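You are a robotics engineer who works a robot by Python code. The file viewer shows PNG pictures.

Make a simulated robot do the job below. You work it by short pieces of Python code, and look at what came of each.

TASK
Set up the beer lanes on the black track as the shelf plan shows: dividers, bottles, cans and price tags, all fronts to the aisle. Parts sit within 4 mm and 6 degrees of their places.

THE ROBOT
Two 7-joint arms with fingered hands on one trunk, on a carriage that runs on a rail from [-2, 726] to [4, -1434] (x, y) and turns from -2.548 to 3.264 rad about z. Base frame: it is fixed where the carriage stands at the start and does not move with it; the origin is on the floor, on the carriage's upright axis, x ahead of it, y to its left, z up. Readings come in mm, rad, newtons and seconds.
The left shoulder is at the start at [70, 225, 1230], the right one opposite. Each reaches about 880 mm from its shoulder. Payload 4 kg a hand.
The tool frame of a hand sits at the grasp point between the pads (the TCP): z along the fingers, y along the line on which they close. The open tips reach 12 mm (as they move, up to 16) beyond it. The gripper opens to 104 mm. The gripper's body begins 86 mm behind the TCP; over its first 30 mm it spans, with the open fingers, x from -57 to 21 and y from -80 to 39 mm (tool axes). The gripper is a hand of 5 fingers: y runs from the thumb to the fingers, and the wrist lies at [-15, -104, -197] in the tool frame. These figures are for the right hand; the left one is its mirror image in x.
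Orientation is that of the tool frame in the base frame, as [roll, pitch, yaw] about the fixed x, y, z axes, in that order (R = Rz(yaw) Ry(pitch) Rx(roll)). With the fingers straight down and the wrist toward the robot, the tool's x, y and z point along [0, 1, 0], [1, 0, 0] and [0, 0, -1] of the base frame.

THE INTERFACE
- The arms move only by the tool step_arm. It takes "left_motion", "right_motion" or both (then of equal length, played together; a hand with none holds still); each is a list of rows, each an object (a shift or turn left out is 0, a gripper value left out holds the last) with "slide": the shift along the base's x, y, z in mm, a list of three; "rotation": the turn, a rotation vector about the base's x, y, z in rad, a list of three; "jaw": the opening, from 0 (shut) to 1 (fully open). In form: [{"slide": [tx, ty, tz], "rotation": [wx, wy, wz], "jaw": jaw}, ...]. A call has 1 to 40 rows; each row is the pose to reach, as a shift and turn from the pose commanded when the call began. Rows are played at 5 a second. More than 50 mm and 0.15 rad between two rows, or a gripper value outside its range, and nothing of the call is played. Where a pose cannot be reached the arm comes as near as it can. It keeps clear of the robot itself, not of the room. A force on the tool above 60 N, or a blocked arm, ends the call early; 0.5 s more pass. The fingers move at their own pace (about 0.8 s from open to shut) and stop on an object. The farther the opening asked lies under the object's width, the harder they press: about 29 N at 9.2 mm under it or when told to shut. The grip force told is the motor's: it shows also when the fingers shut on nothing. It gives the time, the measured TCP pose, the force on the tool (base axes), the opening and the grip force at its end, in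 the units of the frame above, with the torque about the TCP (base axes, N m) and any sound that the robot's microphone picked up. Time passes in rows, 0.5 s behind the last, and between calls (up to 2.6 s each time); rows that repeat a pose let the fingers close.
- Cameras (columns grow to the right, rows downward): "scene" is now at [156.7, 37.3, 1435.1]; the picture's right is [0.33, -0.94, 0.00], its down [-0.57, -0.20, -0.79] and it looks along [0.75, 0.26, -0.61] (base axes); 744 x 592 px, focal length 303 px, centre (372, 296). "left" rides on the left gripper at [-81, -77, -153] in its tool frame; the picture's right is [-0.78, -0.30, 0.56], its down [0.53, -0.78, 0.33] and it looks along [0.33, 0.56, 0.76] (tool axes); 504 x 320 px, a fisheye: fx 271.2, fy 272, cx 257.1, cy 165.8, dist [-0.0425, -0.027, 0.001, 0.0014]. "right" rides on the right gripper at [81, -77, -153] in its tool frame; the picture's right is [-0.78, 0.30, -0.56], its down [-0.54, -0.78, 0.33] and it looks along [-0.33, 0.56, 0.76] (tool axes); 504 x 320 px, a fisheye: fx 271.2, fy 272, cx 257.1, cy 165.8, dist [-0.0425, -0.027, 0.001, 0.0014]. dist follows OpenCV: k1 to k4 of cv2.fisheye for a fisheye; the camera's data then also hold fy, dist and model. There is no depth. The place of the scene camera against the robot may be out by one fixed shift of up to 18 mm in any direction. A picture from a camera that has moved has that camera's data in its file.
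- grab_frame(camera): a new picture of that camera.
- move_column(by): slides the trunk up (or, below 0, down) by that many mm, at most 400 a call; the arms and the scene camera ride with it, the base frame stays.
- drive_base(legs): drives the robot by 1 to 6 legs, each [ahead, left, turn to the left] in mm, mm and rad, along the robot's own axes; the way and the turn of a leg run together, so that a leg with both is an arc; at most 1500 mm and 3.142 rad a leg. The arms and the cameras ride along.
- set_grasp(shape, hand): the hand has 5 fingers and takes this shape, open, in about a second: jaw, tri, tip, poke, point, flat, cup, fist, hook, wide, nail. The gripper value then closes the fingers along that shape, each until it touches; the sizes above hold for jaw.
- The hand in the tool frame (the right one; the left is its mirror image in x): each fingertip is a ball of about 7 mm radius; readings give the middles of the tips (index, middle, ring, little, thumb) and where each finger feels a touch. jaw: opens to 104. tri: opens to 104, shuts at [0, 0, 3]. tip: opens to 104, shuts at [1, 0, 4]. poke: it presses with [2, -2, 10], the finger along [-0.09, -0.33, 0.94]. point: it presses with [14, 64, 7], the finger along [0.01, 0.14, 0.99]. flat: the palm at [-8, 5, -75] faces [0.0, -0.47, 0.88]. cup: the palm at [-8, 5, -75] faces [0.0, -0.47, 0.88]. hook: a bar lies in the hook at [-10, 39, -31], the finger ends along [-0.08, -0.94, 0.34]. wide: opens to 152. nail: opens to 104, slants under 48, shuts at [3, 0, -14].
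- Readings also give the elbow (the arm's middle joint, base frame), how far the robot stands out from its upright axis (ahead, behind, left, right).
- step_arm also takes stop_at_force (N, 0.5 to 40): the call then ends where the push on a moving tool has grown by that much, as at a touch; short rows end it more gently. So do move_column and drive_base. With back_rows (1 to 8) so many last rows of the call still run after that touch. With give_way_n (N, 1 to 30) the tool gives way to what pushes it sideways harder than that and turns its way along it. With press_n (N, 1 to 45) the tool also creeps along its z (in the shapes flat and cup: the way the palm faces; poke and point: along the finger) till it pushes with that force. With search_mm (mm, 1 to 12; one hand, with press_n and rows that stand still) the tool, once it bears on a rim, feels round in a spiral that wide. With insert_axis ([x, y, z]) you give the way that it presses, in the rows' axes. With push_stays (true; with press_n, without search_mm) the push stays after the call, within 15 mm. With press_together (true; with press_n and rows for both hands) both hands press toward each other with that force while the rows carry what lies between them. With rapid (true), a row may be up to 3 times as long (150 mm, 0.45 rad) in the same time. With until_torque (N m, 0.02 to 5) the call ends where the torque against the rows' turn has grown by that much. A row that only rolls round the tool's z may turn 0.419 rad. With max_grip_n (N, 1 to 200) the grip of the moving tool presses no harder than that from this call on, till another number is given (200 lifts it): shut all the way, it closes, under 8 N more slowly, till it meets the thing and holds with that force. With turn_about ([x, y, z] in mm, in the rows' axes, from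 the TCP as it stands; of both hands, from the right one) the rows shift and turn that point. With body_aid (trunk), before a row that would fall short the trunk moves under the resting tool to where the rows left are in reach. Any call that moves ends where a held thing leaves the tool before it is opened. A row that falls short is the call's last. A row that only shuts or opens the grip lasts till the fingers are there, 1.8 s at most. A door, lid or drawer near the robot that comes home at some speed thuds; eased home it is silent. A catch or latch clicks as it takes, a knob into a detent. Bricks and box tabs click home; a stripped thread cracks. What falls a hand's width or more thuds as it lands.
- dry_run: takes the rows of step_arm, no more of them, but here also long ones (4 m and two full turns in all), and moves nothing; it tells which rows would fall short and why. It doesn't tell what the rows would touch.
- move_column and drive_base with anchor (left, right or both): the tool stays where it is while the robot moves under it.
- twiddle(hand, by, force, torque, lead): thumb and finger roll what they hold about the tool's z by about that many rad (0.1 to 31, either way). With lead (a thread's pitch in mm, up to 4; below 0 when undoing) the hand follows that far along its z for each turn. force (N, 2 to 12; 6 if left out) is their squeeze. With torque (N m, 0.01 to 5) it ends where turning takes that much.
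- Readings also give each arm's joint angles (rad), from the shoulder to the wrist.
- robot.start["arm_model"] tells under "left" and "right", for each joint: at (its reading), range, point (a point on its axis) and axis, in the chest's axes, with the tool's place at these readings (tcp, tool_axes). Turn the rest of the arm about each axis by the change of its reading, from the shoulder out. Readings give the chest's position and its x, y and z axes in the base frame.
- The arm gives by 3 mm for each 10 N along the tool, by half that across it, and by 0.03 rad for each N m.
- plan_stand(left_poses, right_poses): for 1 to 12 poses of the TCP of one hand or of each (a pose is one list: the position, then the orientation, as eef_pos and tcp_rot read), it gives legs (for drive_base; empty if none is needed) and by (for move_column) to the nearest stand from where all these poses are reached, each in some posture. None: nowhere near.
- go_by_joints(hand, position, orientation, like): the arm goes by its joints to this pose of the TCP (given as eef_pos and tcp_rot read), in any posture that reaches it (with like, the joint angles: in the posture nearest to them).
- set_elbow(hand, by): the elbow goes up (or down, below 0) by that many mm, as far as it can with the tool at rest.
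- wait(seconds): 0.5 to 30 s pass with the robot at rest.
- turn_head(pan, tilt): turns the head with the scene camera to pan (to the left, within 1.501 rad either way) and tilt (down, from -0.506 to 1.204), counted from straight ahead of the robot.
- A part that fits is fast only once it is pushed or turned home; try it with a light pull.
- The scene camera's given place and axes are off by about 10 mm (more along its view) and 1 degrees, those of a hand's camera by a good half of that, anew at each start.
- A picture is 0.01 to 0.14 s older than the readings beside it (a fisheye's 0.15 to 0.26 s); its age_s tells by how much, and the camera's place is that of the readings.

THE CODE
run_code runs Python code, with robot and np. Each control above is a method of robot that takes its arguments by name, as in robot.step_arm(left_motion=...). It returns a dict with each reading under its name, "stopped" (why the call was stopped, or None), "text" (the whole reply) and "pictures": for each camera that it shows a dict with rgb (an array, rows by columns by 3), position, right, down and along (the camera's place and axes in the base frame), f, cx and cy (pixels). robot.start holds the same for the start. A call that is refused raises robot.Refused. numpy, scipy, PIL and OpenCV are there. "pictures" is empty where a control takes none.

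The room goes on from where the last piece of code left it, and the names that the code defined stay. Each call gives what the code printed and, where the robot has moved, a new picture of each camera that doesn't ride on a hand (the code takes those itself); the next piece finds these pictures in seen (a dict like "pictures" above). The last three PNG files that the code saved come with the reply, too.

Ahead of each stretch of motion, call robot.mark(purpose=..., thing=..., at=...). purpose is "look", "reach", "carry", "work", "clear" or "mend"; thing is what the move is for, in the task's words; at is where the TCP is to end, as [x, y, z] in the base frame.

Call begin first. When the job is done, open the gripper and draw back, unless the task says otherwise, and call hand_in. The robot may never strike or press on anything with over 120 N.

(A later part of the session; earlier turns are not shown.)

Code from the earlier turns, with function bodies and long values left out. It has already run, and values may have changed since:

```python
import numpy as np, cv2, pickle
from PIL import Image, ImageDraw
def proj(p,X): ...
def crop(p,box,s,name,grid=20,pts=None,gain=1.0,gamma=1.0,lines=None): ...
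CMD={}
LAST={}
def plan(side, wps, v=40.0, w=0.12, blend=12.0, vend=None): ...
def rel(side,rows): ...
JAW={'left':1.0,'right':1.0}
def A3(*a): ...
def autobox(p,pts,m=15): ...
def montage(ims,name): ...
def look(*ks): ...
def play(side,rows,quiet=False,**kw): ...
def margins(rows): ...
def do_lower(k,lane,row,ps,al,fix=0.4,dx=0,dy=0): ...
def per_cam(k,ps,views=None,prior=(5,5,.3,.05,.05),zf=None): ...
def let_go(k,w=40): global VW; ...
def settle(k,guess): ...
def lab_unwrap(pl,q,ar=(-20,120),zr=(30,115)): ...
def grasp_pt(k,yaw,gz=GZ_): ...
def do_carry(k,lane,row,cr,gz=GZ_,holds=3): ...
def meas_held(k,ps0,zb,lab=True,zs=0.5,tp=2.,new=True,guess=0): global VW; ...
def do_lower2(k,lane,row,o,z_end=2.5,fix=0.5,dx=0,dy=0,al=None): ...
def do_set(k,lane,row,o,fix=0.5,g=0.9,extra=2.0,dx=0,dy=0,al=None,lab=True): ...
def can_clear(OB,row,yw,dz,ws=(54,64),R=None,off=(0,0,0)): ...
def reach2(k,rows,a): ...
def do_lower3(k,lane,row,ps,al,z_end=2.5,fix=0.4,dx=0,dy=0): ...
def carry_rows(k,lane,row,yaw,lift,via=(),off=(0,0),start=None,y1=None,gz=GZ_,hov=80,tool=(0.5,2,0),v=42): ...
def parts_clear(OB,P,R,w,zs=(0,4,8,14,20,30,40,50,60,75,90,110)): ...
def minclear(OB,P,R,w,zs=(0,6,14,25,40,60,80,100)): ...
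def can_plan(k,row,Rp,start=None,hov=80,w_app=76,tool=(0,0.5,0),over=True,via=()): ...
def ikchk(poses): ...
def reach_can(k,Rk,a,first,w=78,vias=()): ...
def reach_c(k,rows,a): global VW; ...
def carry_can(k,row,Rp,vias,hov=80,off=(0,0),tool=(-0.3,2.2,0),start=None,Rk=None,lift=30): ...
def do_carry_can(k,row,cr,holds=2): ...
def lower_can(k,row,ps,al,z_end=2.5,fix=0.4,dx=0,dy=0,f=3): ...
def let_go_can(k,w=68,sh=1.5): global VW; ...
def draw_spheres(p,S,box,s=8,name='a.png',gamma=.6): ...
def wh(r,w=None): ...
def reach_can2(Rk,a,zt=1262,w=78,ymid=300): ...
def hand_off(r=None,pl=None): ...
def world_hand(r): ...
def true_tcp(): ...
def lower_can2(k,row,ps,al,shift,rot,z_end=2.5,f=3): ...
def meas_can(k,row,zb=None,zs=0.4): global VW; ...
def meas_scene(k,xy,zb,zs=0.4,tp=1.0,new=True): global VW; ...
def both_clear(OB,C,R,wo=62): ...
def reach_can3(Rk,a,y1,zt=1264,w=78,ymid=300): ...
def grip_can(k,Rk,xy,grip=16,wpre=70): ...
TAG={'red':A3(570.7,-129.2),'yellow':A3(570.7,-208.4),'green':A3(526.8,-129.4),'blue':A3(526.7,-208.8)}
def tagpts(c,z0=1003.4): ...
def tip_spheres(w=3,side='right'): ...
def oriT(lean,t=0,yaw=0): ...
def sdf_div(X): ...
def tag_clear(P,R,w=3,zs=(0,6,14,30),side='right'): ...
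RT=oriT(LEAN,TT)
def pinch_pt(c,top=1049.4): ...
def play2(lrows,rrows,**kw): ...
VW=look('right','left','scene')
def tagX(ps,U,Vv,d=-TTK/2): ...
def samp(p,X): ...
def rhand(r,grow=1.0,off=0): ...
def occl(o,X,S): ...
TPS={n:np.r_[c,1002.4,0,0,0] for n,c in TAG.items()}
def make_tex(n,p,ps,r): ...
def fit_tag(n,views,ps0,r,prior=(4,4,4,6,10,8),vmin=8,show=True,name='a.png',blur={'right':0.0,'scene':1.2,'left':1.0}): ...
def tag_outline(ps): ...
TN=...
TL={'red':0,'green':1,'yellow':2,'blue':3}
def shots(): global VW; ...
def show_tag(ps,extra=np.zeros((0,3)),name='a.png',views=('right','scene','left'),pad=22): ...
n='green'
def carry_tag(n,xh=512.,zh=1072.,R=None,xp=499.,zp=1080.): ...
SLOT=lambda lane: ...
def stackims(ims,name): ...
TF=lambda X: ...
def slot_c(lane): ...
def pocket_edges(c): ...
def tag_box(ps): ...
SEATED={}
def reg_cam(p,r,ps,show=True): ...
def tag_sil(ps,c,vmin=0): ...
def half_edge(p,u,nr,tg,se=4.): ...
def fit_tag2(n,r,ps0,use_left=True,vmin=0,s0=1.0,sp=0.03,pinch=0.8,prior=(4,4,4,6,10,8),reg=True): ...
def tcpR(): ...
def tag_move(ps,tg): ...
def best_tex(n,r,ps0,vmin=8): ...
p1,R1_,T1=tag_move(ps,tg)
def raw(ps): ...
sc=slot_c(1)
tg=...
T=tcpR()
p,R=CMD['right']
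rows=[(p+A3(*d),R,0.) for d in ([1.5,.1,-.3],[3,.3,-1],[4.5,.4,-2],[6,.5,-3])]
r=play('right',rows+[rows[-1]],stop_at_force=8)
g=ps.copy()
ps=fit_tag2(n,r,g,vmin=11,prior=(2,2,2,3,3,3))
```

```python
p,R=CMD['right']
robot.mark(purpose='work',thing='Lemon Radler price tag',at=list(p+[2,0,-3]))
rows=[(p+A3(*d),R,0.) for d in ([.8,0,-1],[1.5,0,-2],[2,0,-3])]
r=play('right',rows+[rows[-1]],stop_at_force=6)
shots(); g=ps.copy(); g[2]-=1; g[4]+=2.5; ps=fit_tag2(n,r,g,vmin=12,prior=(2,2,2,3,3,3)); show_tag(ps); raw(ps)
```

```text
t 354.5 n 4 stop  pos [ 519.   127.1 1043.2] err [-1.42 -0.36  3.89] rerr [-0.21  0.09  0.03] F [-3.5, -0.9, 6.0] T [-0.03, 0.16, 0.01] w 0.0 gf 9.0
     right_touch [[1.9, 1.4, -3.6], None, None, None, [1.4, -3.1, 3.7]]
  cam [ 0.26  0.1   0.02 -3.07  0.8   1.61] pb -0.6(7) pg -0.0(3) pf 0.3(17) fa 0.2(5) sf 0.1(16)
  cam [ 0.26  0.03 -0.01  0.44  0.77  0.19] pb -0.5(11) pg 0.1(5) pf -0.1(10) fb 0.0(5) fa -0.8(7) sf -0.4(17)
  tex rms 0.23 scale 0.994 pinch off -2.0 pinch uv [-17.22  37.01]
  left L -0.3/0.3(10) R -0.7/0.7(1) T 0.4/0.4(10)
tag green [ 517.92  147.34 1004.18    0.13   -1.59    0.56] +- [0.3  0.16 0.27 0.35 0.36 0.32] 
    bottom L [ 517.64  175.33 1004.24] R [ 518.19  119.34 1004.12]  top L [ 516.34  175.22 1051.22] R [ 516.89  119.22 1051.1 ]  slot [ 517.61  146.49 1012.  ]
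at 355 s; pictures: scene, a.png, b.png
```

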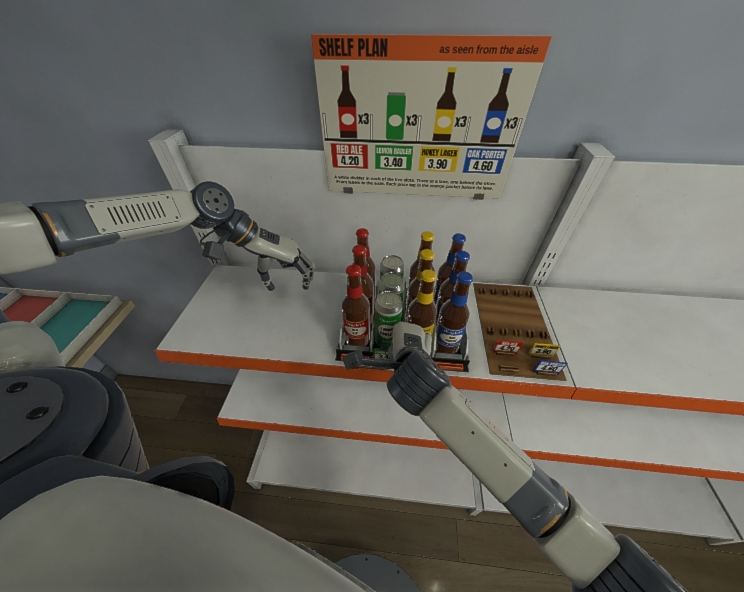

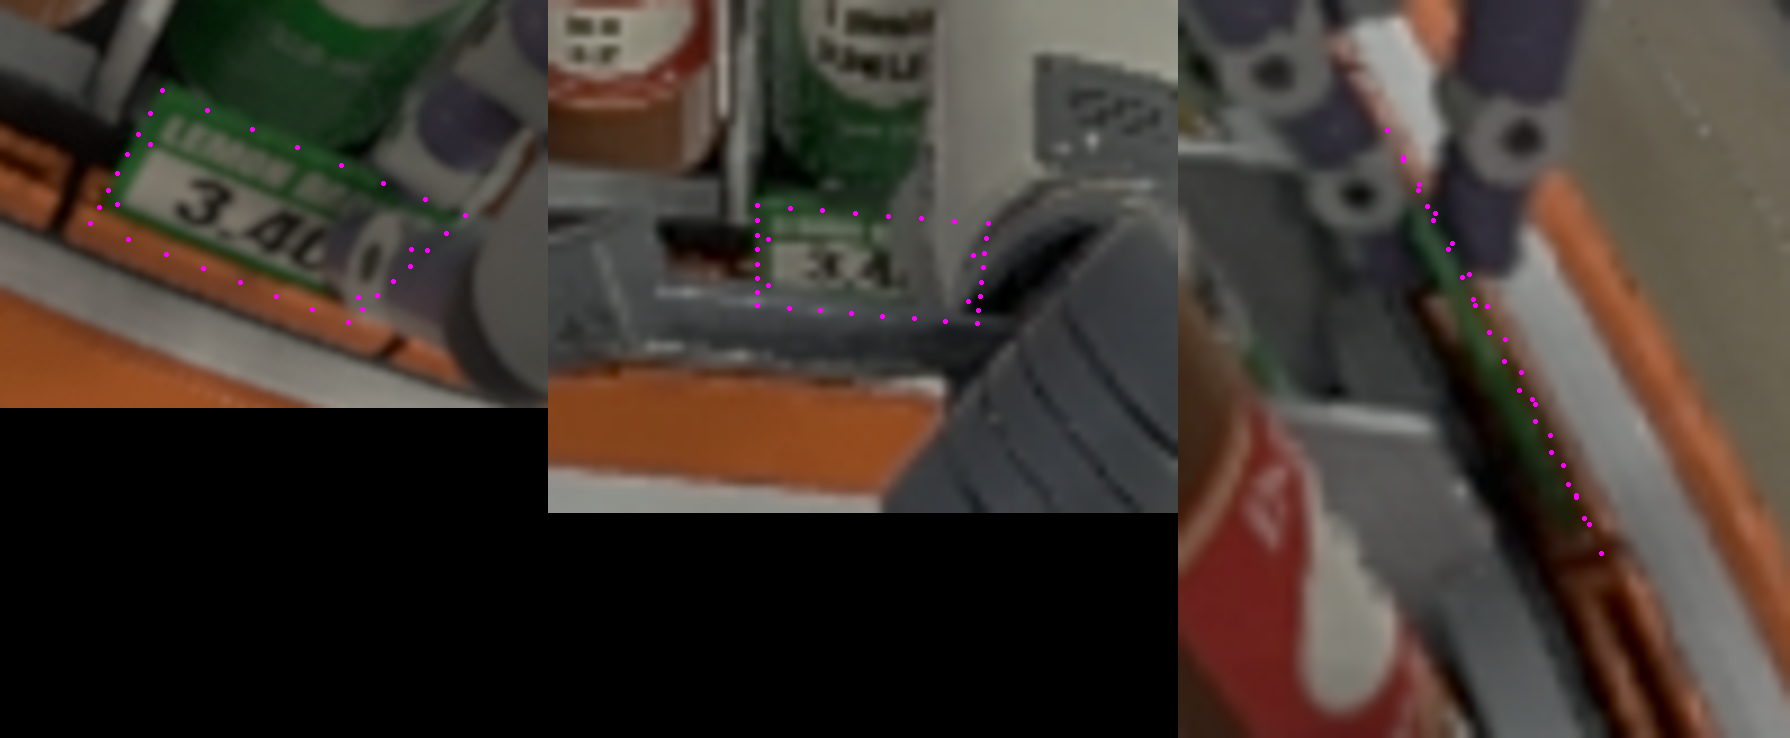

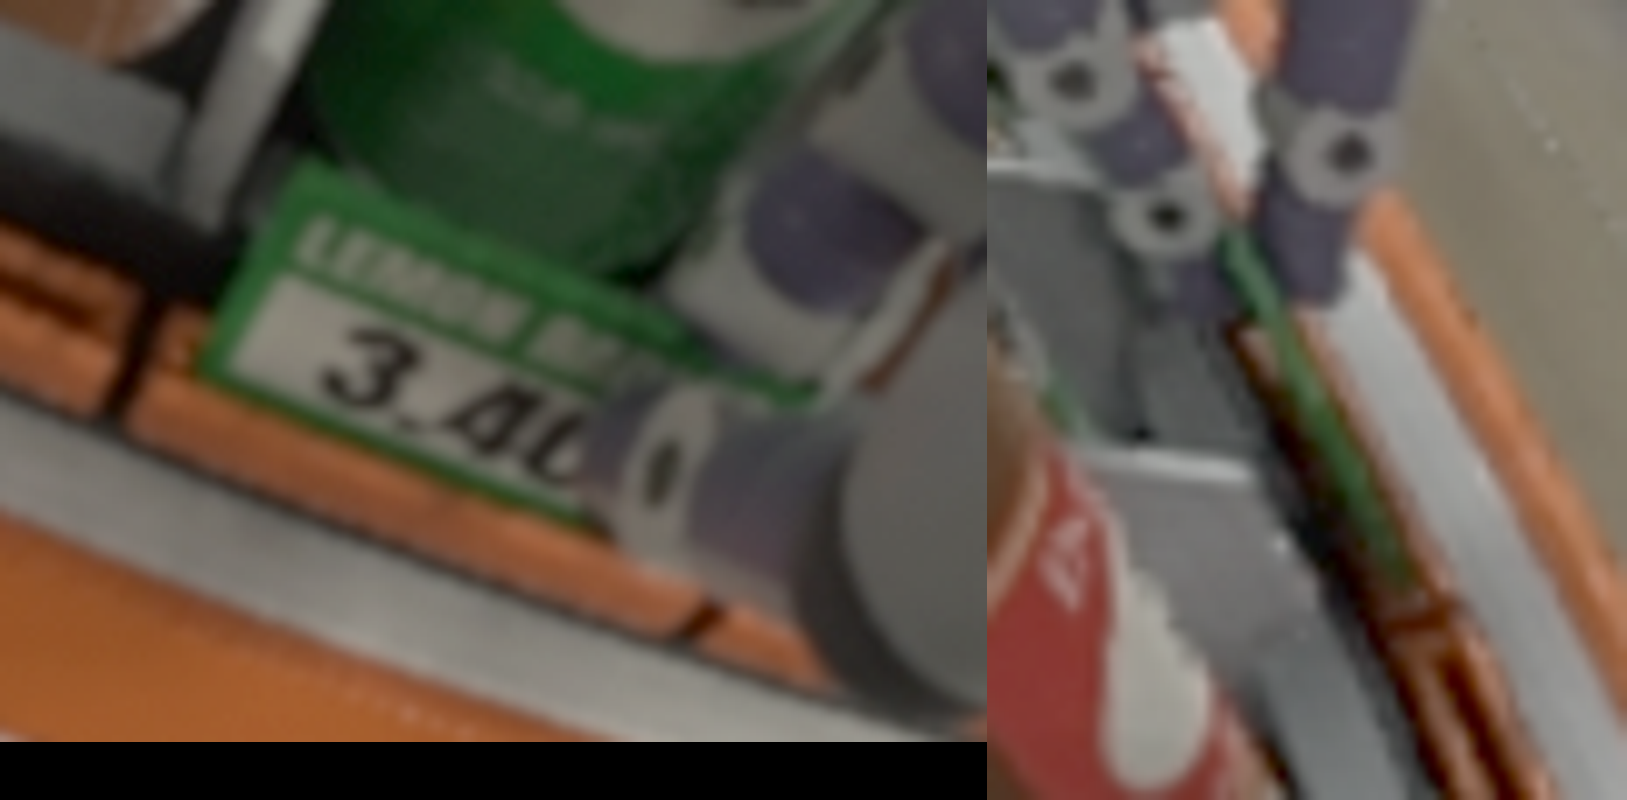

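```python
p,R=CMD['right']; T=tcpR(); print(p,T,TAG,TPS['blue'],TN,TL)
a=pinch_pt(TAG['blue']); 
def leave_to(nn,w0=15):
    p,R=CMD['right']; a=pinch_pt(TAG[nn])
    W=[(p+[-4.5,0,14],None,w0/104,7),(p+[-8,-2,32],None,None,14),(A3(498,p[1]-40,1086),None,None,30),(A3(498,min(p[1]-60,-70),1088),RT,26/104,42),(a+[-8,25,40],None,None,36),(a+[0,0,30],None,None,12)]
    return [(p+[-1,0,1],R,w0/104),(p+[-3.5,0,3],R,w0/104)],W
pre,W=leave_to('blue')
sv=list(CMD['right']); sj=JAW['right']; CMD['right']=[pre[-1][0],pre[-1][1]]; JAW['right']=pre[-1][2]; rows=pre+plan('right',W,blend=10); CMD['right']=sv; JAW['right']=sj
for q in rows: print(q[0],round(q[2]*104),tag_clear(q[0],q[1],q[2]*104,zs=(0,)))
print(len(rows)); print(robot.dry_run(right_motion=rel('right',rows))['text'][:300])
S,N=tip_spheres(15,'right'); 
for nm in ('idx','thumb'):
    m=np.array(N)==nm; X=S[m]; i=np.argmax(X[:,2]); print(nm,X[i], T+[-3.5,0,3]+R@X[i,:3])
print(LAST['r']['right_fingertips'])
```

```text
[ 520.42  127.46 1039.31] [ 516.58  127.73 1044.72] {'red': array([ 570.7, -129.2]), 'yellow': array([ 570.7, -208.4]), 'green': array([ 526.8, -129.4]), 'blue': array([ 526.7, -208.8])} [ 526.7 -208.8 1002.4    0.     0.     0. ] {'green': 'Lemon Radler price tag', 'blue': 'Oak Porter price tag', 'red': 'Red Ale price tag', 'yellow': 'Honey Lager price tag'} {'red': 0, 'green': 1, 'yellow': 2, 'blue': 3}
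[ 519.42  127.46 1040.31] 15 {'idx': (2.7, 'div', -20), 'ring': (8.2, 'yM', -51), 'mid': (8.4, 'div', -32)}
[ 516.92  127.46 1042.31] 15 {'idx': (2.9, 'div', -20), 'ring': (10.6, 'yM', -51), 'mid': (11.6, 'div', -32)}
[ 516.49  127.46 1046.98] 15 {'idx': (3.5, 'div', -15), 'ring': (11.0, 'yM', -51), 'mid': (14.4, 'yM', -80)}
[ 515.49  127.17 1055.03] 15 {'idx': (4.1, 'div', -5), 'ring': (11.9, 'yM', -42), 'mid': (15.3, 'yM', -70)}
[ 512.63  124.28 1067.6 ] 15 {'idx': (9.1, 'div', 4), 'ring': (13.7, 'yM', -33), 'mid': (16.5, 'yM', -60)}
[ 505.18  106.12 1078.62] 15 {'mid': (16.4, 'yM', -32), 'idx': (16.5, 'yM', -34), 'ring': (18.6, 'yM', -33)}
[ 498.61   75.42 1085.55] 16 {'idx': (15.6, 'yM', -34), 'mid': (23.4, 'yM', -32), 'ring': (32.7, 'yM', -33)}
[ 498.     35.22 1086.66] 19 {'idx': (21.6, 'bF', -34), 'mid': (23.5, 'bF', -32), 'ring': (26.5, 'bF', -33)}
[ 498.     -6.78 1087.2 ] 22 {'idx': (18.6, 'bF', -34), 'mid': (30.1, 'bF', -32), 'ring': (41.0, 'bF', -33)}
[ 498.1   -47.82 1087.69] 24 {'idx': (31.2, 'div', 4), 'thumb': (50.8, 'div', 3), 'mid': (55.5, 'bF', -32)}
[ 500.68  -85.99 1087.33] 26 {'idx': (47.3, 'div', -11), 'thumb': (49.2, 'div', 3), 'mid': (61.2, 'div', -32)}
[ 506.01 -120.98 1086.03] 26 {'thumb': (82.2, 'div', 3), 'idx': (82.3, 'div', -11), 'palm': (92.9, 'div', -88)}
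[ 511.59 -156.52 1084.65] 26 {'thumb': (114.5, 'div', -70), 'idx': (117.8, 'div', -11), 'palm': (118.7, 'div', -88)}
[ 516.94 -190.01 1083.15] 26 {'thumb': (148.0, 'div', -70), 'idx': (151.3, 'div', -11), 'palm': (152.2, 'div', -88)}
[ 521.03 -208.95 1079.95] 26 {'thumb': (167.0, 'div', -70), 'idx': (170.3, 'div', -11), 'palm': (171.1, 'div', -88)}
[ 524.37 -219.51 1075.82] 26 {'thumb': (177.5, 'div', -70), 'idx': (179.5, 'wall', 4), 'palm': (181.7, 'div', -88)}
[ 526.7 -226.8 1072.9] 26 {'thumb': (183.9, 'wall', 3), 'idx': (185.7, 'wall', 4), 'palm': (189.0, 'div', -88)}
17
every row is in reach
right fingertips at the last pose, as now bent (base frame): [[531.0, -224.0, 1070.0], [510.0, -246.0, 1127.0], [506.0, -263.0, 1130.0], [504.0, -276.0, 1131.0], [518.0, -226.0, 1067.0]]
idx [-0.  14.5  4.   7.5] [ 528.1   127.   1047.64]
thumb [ -0.  -14.5   3.    8. ] [ 499.94  129.53 1041.14]
[[2.3, 4.4, 3.6], [-7.9, -2.6, -58.1], [-25.6, -4.1, -66.4], [-36.9, -6.7, -70.4], [0.8, -9.6, 3.2]]
at 355 s; pictures: scene
```

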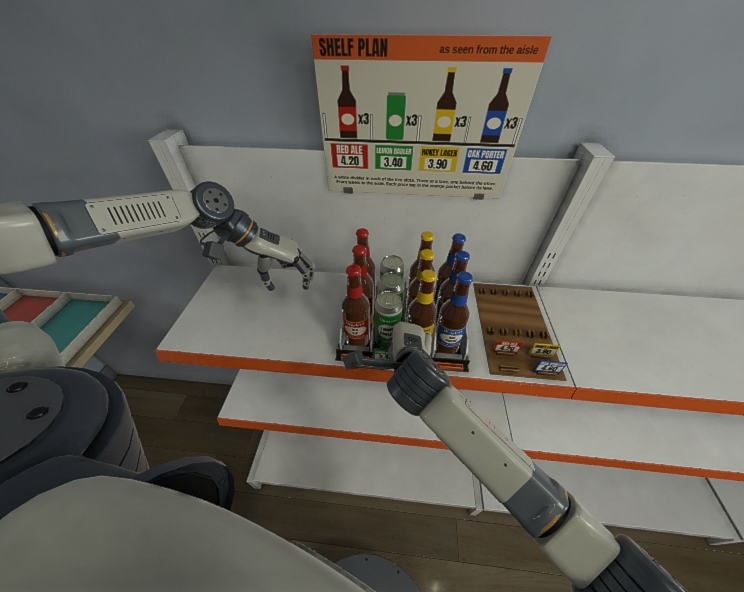

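```python
robot.mark(purpose='clear',thing='Lemon Radler price tag',at=list(rows[4][0]))
r=play('right',rows[:5])
shots(); 
psg=fit_tag2('green',r,ps,vmin=11,pinch=0,prior=(2,2,2,3,3,3)); show_tag(psg); raw(psg)
```

```text
t 356.0 n 5 stop  pos [ 511.9  124.2 1065.8] err [-0.73 -0.08 -1.8 ] rerr [-0.33 -0.02 -0.1 ] F [-0.3, 0.3, 0.4] T [-0.02, -0.03, -0.04] w 14.6 gf 0.1
  cam [ 0.07  0.14  0.16 -2.43  0.69  0.76] pb -0.8(7) pg 0.0(3) pf 0.4(16) fa 0.2(5) sf 0.1(17)
  cam [ 0.06  0.06 -0.06  0.11  0.71  0.46] pb -0.3(16) pg 0.1(4) pf -0.0(17) fb -0.0(5) fa -0.6(7) sf -0.3(18)
  tex rms 0.18 scale 1.006 pinch off -0.6 pinch uv [-21.39  62.36]
  left L -0.3/0.3(10) R -1.9/1.9(9) T 0.1/0.1(9)
tag green [ 519.18  146.44 1002.02   -0.09   -6.89    0.32] +- [0.25 0.16 0.27 0.32 0.27 0.22] 
    bottom L [ 519.03  174.44 1001.98] R [ 519.33  118.44 1002.06]  top L [ 513.39  174.48 1048.64] R [ 513.7   118.48 1048.73]  slot [ 517.61  146.49 1012.  ]
at 356 s; pictures: scene, a.png, b.png
```

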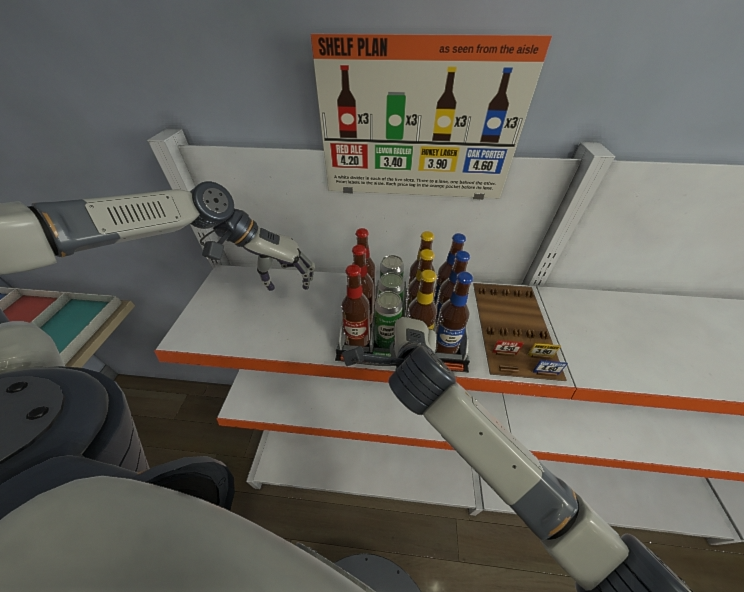

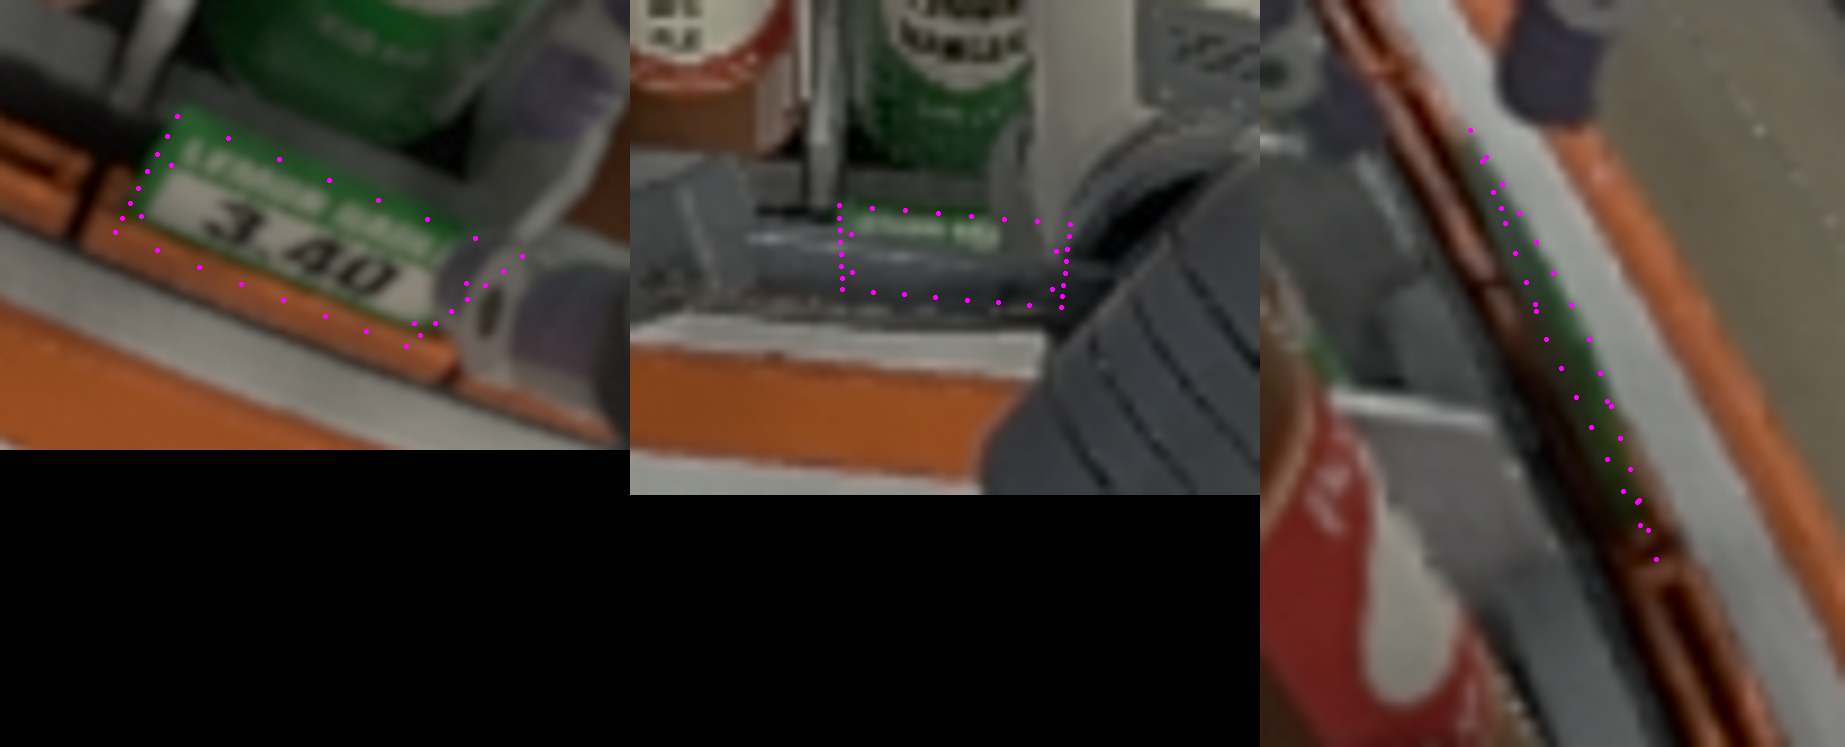

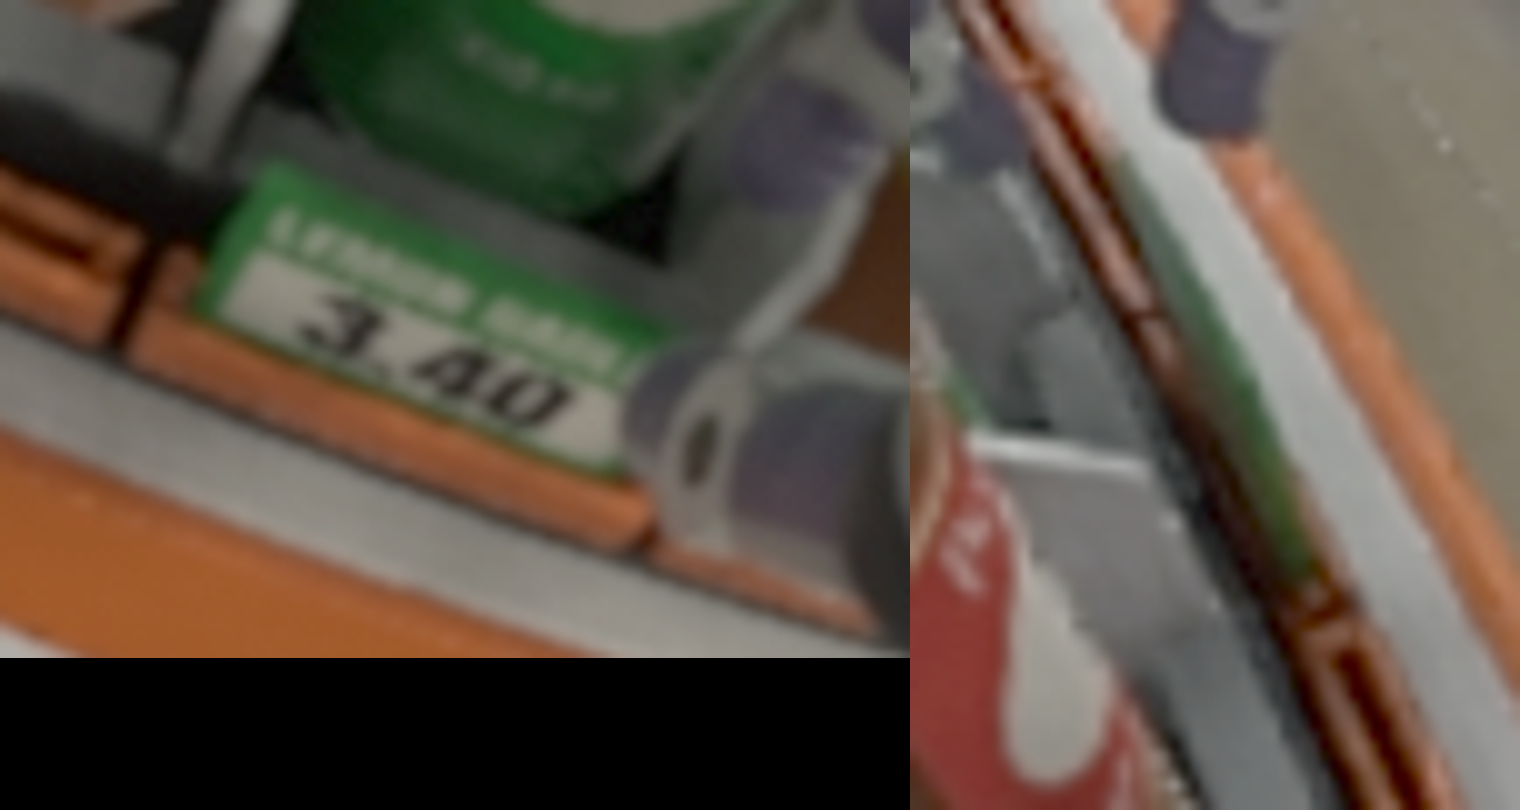

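```python
r=LAST['r']; F=np.array(r['right_fingertips']); print(F, r['right_width']); p,R=CMD['right']; print(p,tcpR())
print('thumb',R@F[4],'idx',R@F[0])
for P in ([512.5,126,1052],[518,126,1052],[522.5,126,1052],[524,126,1052]):
    print(P,tag_clear(A3(*P),R,15,zs=(0,)))
res_=[]
for i in range(4):
    shots(); res_.append(fit_tag2('green',r,psg,vmin=11,pinch=0,prior=(2,2,2,3,3,3)))
print(np.mean(res_,0),np.std(res_,0))
```

```text
[[ -0.1  15.8   4.3]
 [ -8.6  -4.2 -49.4]
 [-25.1  -6.7 -57.1]
 [-37.   -7.7 -62.6]
 [ -0.2 -16.9   3. ]] 14.6
[ 512.63  124.28 1067.6 ] [ 510.73  124.66 1067.52]
thumb [-15.46   1.83  -7.23] idx [16.35 -0.9  -0.05]
[512.5, 126, 1052] {'idx': (3.3, 'div', -5), 'ring': (14.3, 'yM', -42), 'mid': (17.3, 'yM', -70)}
[518, 126, 1052] {'idx': (2.5, 'div', -8), 'ring': (9.1, 'yM', -42), 'mid': (12.5, 'yM', -70)}
[522.5, 126, 1052] {'idx': (2.1, 'div', -11), 'ring': (4.8, 'yM', -51), 'mid': (8.7, 'yM', -70)}
[524, 126, 1052] {'idx': (1.6, 'c2', -34), 'ring': (3.4, 'yM', -51), 'mid': (7.4, 'yM', -70)}
  cam [ 0.07  0.14  0.16 -2.44  0.65  0.77] pb -0.7(7) pg 0.0(3) pf 0.4(16) fa 0.2(5) sf 0.1(17)
  cam [ 0.08  0.05 -0.09  0.09  0.63  0.38] pb -0.3(16) pg 0.0(5) pf 0.1(9) fb -0.1(5) fa -0.5(7) sf -0.2(18)
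  tex rms 0.18 scale 1.005 pinch off -0.5 pinch uv [-21.44  62.14]
  left L -0.3/0.3(10) R -1.6/1.6(7) T 0.1/0.1(9)
tag green [ 519.09  146.4  1002.22   -0.13   -6.95    0.29] +- [0.25 0.16 0.28 0.32 0.27 0.22] 
    bottom L [ 518.95  174.4  1002.16] R [ 519.22  118.4  1002.29]  top L [ 513.26  174.48 1048.81] R [ 513.53  118.48 1048.94]  slot [ 517.61  146.49 1012.  ]
  cam [ 0.07  0.14  0.17 -2.49  0.68  0.81] pb -0.8(7) pg 0.1(3) pf 0.4(16) fa 0.2(5) sf 0.1(17)
  cam [ 0.08  0.06 -0.08  0.14  0.69  0.43] pb -0.2(17) pg 0.0(5) pf 0.1(9) fb -0.1(5) fa -0.6(7) sf -0.2(18)
  tex rms 0.18 scale 1.006 pinch off -0.6 pinch uv [-21.4   62.36]
  left L -0.3/0.3(10) R -1.6/1.6(9) T 0.1/0.1(9)
tag green [ 519.18  146.42 1002.06   -0.11   -6.96    0.29] +- [0.25 0.16 0.27 0.32 0.27 0.22] 
    bottom L [ 519.05  174.42 1002.01] R [ 519.32  118.42 1002.12]  top L [ 513.35  174.49 1048.66] R [ 513.62  118.49 1048.77]  slot [ 517.61  146.49 1012.  ]
  cam [ 0.07  0.14  0.16 -2.53  0.66  0.88] pb -0.7(7) pg 0.1(3) pf 0.4(16) fa 0.3(5) sf 0.1(17)
  cam [ 0.08  0.06 -0.08  0.15  0.7   0.44] pb -0.3(17) pg 0.0(5) pf 0.0(9) fb -0.1(5) fa -0.6(7) sf -0.2(18)
  tex rms 0.18 scale 1.007 pinch off -0.7 pinch uv [-21.38  62.45]
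  left L -0.3/0.3(10) R -1.9/1.9(9) T 0.1/0.1(9)
tag green [ 519.21  146.36 1002.05   -0.12   -6.97    0.28] +- [0.25 0.16 0.28 0.32 0.27 0.22] 
    bottom L [ 519.08  174.36 1001.99] R [ 519.34  118.37 1002.11]  top L [ 513.37  174.43 1048.64] R [ 513.63  118.43 1048.76]  slot [ 517.61  146.49 1012.  ]
  cam [ 0.06  0.14  0.16 -2.46  0.57  0.8 ] pb -0.7(7) pg -0.1(3) pf 0.4(16) fa 0.2(5) sf 0.1(17)
  cam [ 0.09  0.06 -0.08  0.16  0.72  0.45] pb -0.3(16) pg 0.0(5) pf 0.1(9) fb -0.1(5) fa -0.6(7) sf -0.2(18)
  tex rms 0.18 scale 1.007 pinch off -0.6 pinch uv [-21.33  62.41]
  left L -0.3/0.3(10) R -1.9/1.9(9) T 0.1/0.1(9)
tag green [ 519.24  146.27 1002.02   -0.09   -6.98    0.3 ] +- [0.25 0.16 0.28 0.32 0.27 0.22] 
    bottom L [ 519.09  174.27 1001.98] R [ 519.38  118.27 1002.06]  top L [ 513.38  174.31 1048.63] R [ 513.67  118.31 1048.71]  slot [ 517.61  146.49 1012.  ]
[ 519.18  146.36 1002.09   -0.11   -6.97    0.29] [0.06 0.06 0.08 0.02 0.01 0.01]
at 356 s; pictures: none, as the robot has not moved
```

```python
p,R=CMD['right']; w=9
print(tag_clear(A3(521.5,128.5,1052.5),R,w+2,zs=(0,)))
robot.mark(purpose='mend',thing='Lemon Radler price tag',at=[521,128.5,1052.5])
rows=[(A3(*q),R,w/104) for q in ([513.3,127,1060],[514,128.5,1054],[515.5,128.5,1052.5],[517.5,128.5,1052.5],[519,128.5,1052.5],[520,128.5,1052.5],[520.8,128.5,1052.5])]
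r=play('right',rows); F=np.array(r['right_fingertips']); print(F[[0,4]], R@F[4], R@F[0])
shots(); g=psg.copy(); g[4]=-2; g[0]=518.3; ps=fit_tag2('green',r,g,vmin=11,pinch=0,prior=(2,2,2,3,4,3)); show_tag(ps); raw(ps); print(tcpR())
```

```text
{'idx': (3.2, 'c2', -34), 'ring': (6.5, 'yM', -60), 'lit': (10.5, 'yM', -42)}
t 357.6 n 7 stop stopped in row 6 (right hand): the held thing left the tool; the commanded pose is now the pos [ 518.3  128.9 1051. ] err [-2.5  0.4 -1.5] rerr [-0.33 -0.02 -0.1 ] F [0.2, 0.0, 0.0] T [0.01, -0.02, 0.01] w 10.4 gf 0.0
[[  0.9  12.    4.1]
 [  0.2 -13.4   3.4]] [-11.97   1.96  -6.64] [12.69  0.41 -0.66]
  cam [ 0.09  0.13  0.18 -1.64  0.85  1.36] pb -0.6(7) pg 0.1(3) pf 0.4(17) fa 0.2(5) sf 0.1(17)
  cam [ 0.09  0.06 -0.08  0.12  0.96  0.43] pb -0.7(11) pg 0.1(6) pf 0.0(13) fb -0.2(5) fa -0.7(7) sf -0.3(17)
  tex rms 0.18 scale 0.990 pinch off 0.5 pinch uv [-17.39  44.92]
  left L -0.3/0.3(10) R -0.7/1.1(10) T 0.0/0.2(10)
tag green [ 517.02  147.54 1005.32    0.6    -0.31    0.31] +- [0.27 0.16 0.25 0.35 0.33 0.28] 
    bottom L [ 516.87  175.54 1005.62] R [ 517.17  119.55 1005.03]  top L [ 516.61  175.05 1052.61] R [ 516.92  119.05 1052.03]  slot [ 517.61  146.49 1012.  ]
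[ 517.03  128.53 1053.72]
at 358 s; pictures: scene, a.png, b.png
```

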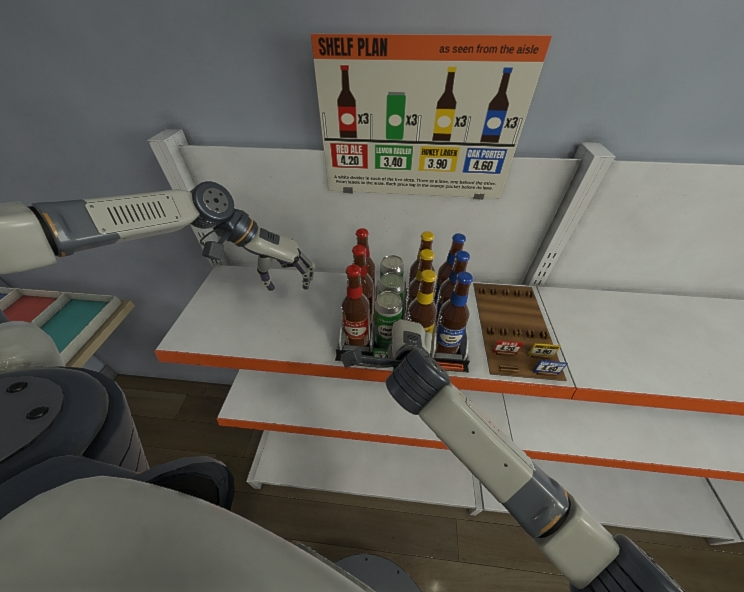

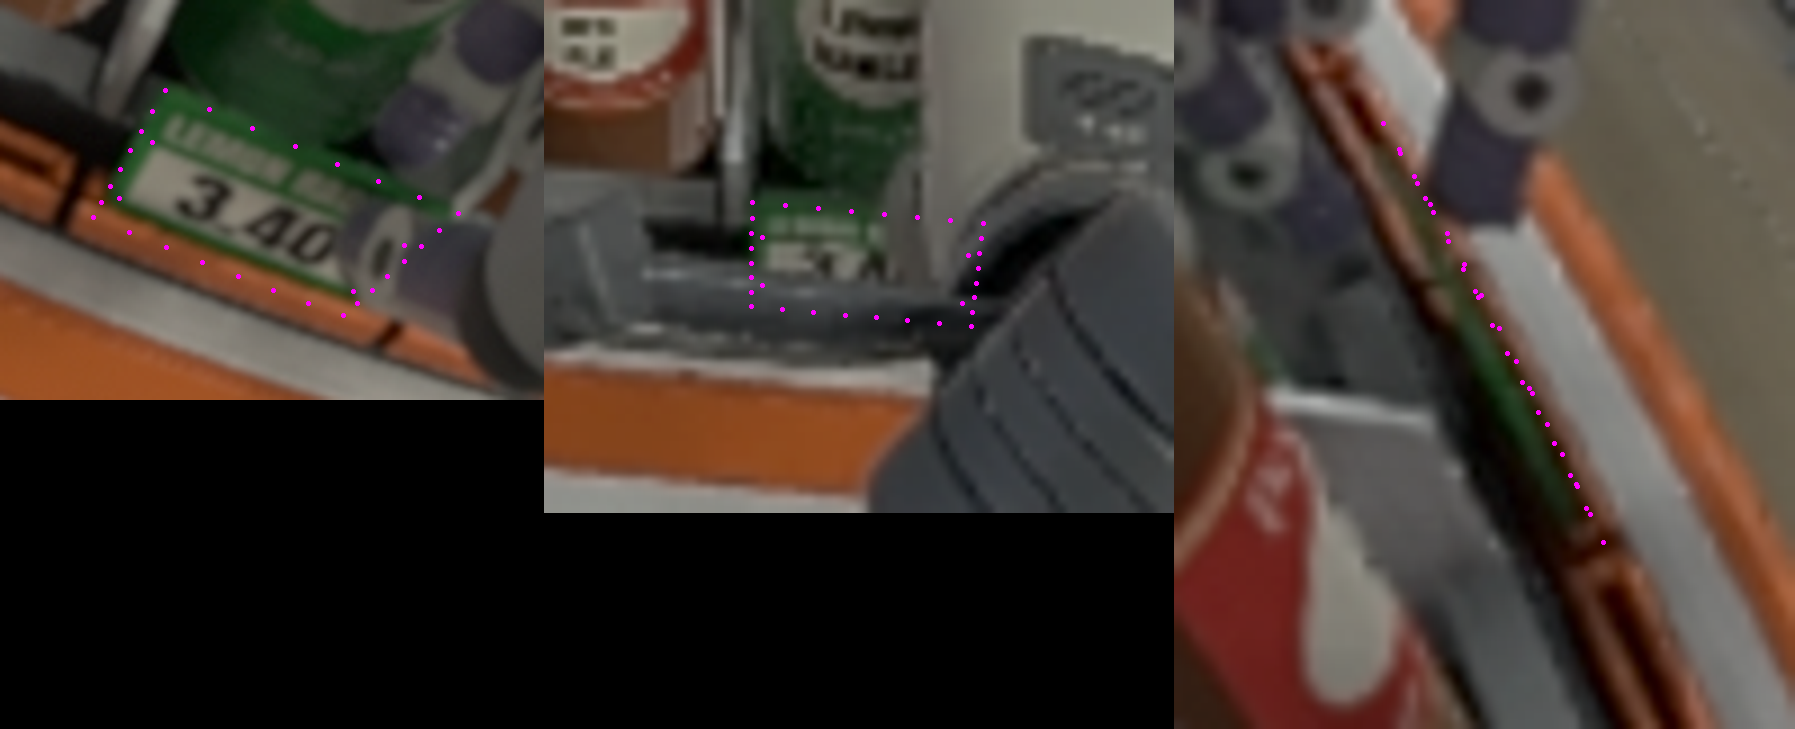

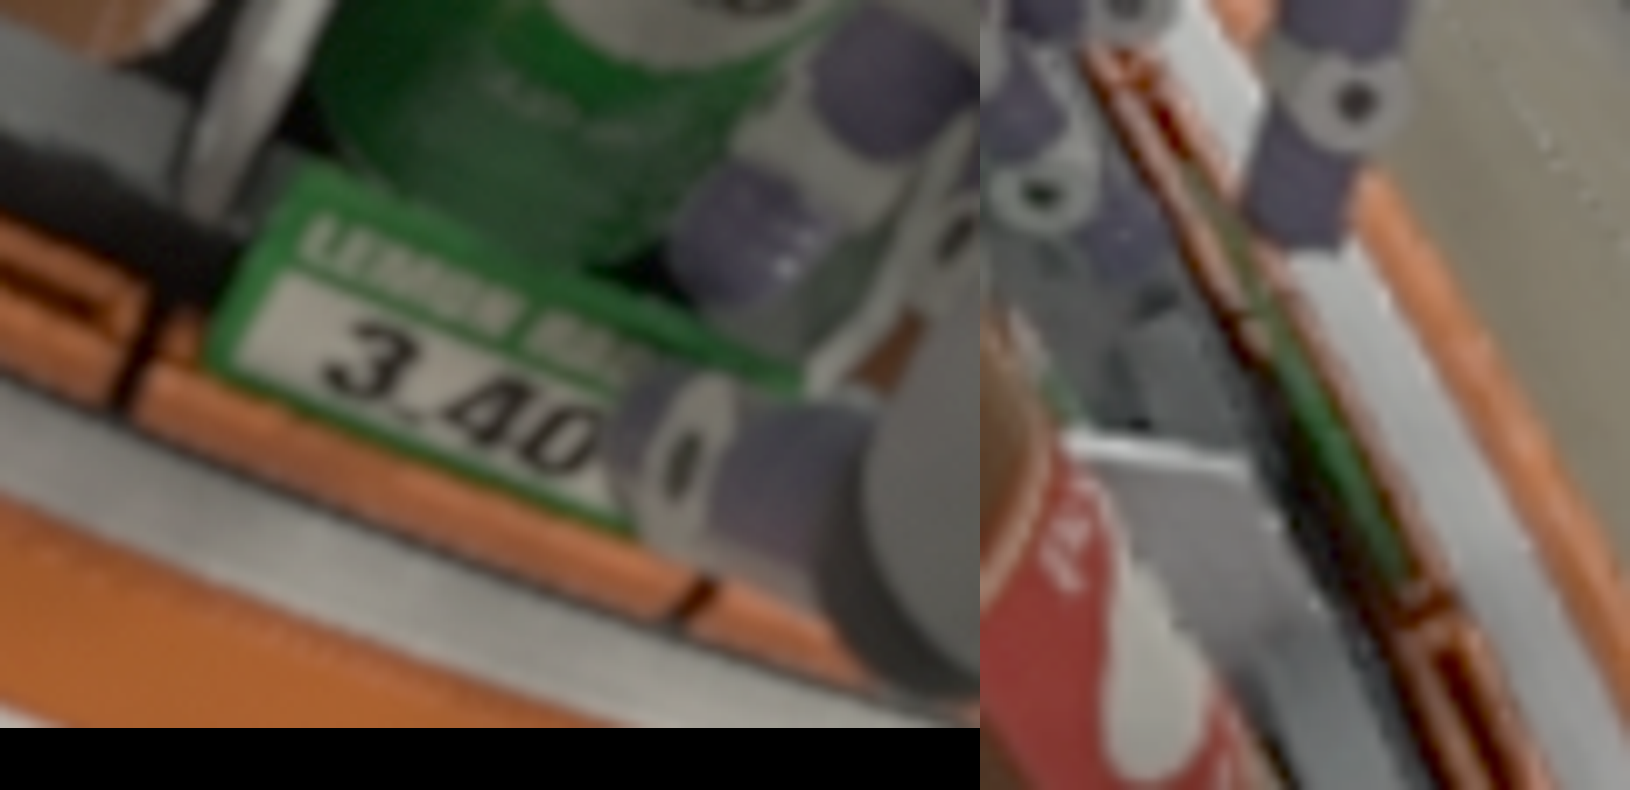

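```python
print(r['stopped']); print(CMD['right'][0],JAW)
def side_view(y0,y1,nfr=3,name='a.png',zt=1049.4):
    P=[look('left')['left'] for i in range(nfr)]; p=dict(P[0]); p['rgb']=np.mean([q['rgb'].astype(float) for q in P],0).astype(np.uint8)
    p=reg_cam(p,LAST['r'],None if n in SEATED else ps)
    xs=np.arange(503,533,.25); ys=np.arange(y1,y0,-.5); XX,YY=np.meshgrid(xs,ys); ims=[]; out=[]
    for z in (zt,1012.):
        A=samp(p,np.stack([XX,YY,0*XX+z],-1))[0].astype(float); out.append(A)
        I=(255*(np.clip(A/A.max(),0,1))**.6).astype(np.uint8); I=cv2.resize(I,None,fx=3,fy=3,interpolation=cv2.INTER_LINEAR)
        for x in (512.7,517.7,522.7):
            I[::12,int((x-503)*12)]=(255,0,255)
        ims.append(Image.fromarray(I))
    montage(ims,name); return xs,ys,out
xs,ys,(A,B)=side_view(100,250)
for ya,yb in ((140,150),(150,160),(160,170)):
    m=(ys>ya)&(ys<yb); a=A[m].mean(0); g=(a[:,1]-a[:,0])/(a.sum(1)+20)
    print(ya,np.round(g[::4],2))
print(xs[::4])
m=(ys>200)&(ys<235); print(np.round(B[m].mean(0).mean(1)[::4]))
```

```text
stopped in row 6 (right hand): the held thing left the tool; the commanded pose is now the measured one
[ 518.3  128.9 1051. ] {'left': 0.5865384615384616, 'right': 0.08653846153846154}
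  cam [ 0.1   0.06 -0.09  0.14  0.95  0.39] pb -0.7(11) pg 0.1(7) pf 0.0(14) fb -0.3(5) fa -0.7(7) sf -0.2(17)
140 [-0.1  -0.07 -0.04 -0.03 -0.02 -0.02 -0.01 -0.02 -0.04 -0.07 -0.11 -0.14 -0.14 -0.12 -0.08 -0.05 -0.06 -0.1  -0.12 -0.15 -0.19 -0.26 -0.19 -0.06 -0.01  0.
  0.01  0.02  0.02  0.01]
150 [-0.08 -0.04 -0.01 -0.    0.    0.    0.    0.   -0.01 -0.03 -0.07 -0.11 -0.14 -0.14 -0.07 -0.01 -0.   -0.04 -0.09 -0.13 -0.21 -0.24 -0.11 -0.02  0.    0.01
  0.01  0.01  0.01  0.01]
160 [-0.07 -0.03 -0.01  0.    0.    0.01  0.01  0.   -0.01 -0.03 -0.07 -0.11 -0.15 -0.14 -0.05  0.04  0.04 -0.01 -0.08 -0.15 -0.22 -0.19 -0.06 -0.    0.01  0.01
  0.01  0.01  0.01  0.01]
[503. 504. 505. 506. 507. 508. 509. 510. 511. 512. 513. 514. 515. 516. 517. 518. 519. 520. 521. 522. 523. 524. 525. 526. 527. 528. 529. 530. 531. 532.]
[102. 102. 101.  99.  95.  92.  90.  85.  74.  65.  64.  55.  36.  20.  10.   8.  18.  38.  53.  46.  26.  11.   4.   7.  17.  25.  36.  56.  75.  83.]
at 358 s; pictures: a.png
```

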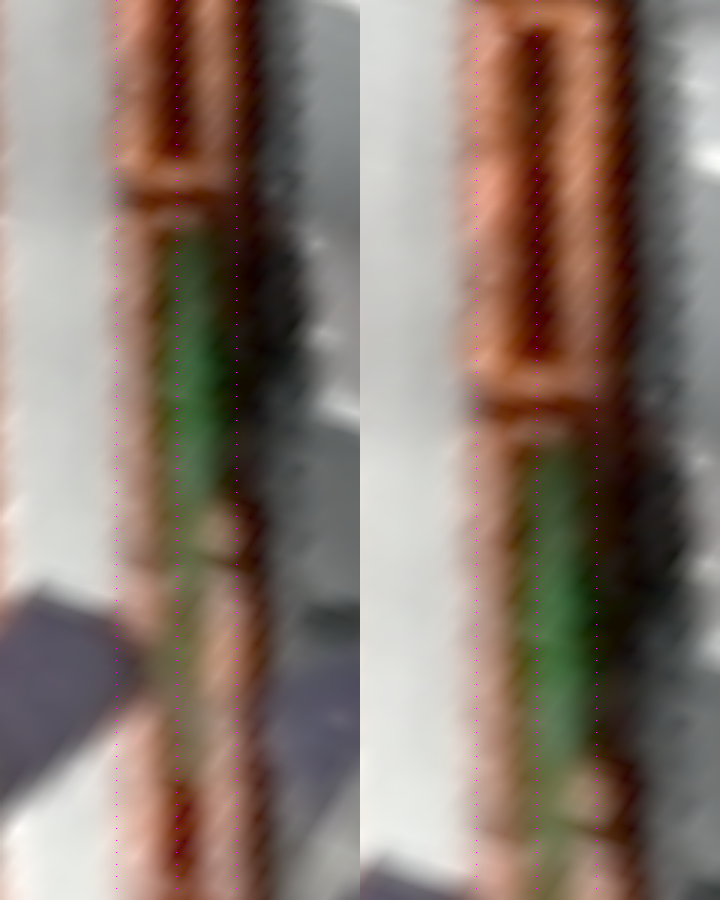

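```python
SEATED['green']=np.array([518.3,146.6,1003.,0,0,0])
p,R=CMD['right']; n='blue'; a=pinch_pt(TAG[n]); 
robot.mark(purpose='clear',thing='Lemon Radler price tag',at=list(p+[-1,0,18]))
W=[(p+[-.7,0,8],None,None,5),(p+[-1,0,19],None,None,10),(p+[-7,-6,29],None,None,16),(A3(500,p[1]-45,1086),None,None,30),(A3(498,-70,1088),RT,26/104,42),(a+[-8,25,40],None,None,36),(a+[0,0,30],None,None,12)]
rows=plan('right',W,blend=8)
print(min(min(v[0] for v in tag_clear(q[0],q[1],q[2]*104,zs=(0,)).values()) for q in rows),[np.round(q[0]) for q in rows[:7]])
robot.mark(purpose='reach',thing=TN[n],at=list(a))
r=play('right',rows+[rows[-1]])
shots(); print(make_tex(n,VW['right'],TPS[n],r)); show_tag(TPS[n],views=('right','scene'))
xs,ys,(A,B)=side_view(100,250,name='b.png')
```

```text
5.8 [array([ 518.,  129., 1054.]), array([ 518.,  129., 1060.]), array([ 517.,  128., 1069.]), array([ 511.,  120., 1079.]), array([ 504.,   96., 1084.]), array([ 500.,   62., 1086.]), array([ 499.,   22., 1087.])]
t 361.3 n 17 stop  pos [ 527.1 -228.1 1072.7] err [ 0.4 -1.3 -0.2] rerr [-0.21  0.22 -0.04] F [0.3, 0.4, 0.5] T [0.01, -0.02, -0.02] w 27.1 gf 0.0
0.8708031157668547
  cam [ 0.07  0.08 -0.11  0.12  0.94  0.63] pb -0.4(16) pg 0.1(6) pf 0.1(19) fb -0.2(6) fa -0.6(9) sf -0.2(19)
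at 361 s; pictures: scene, a.png, b.png
```

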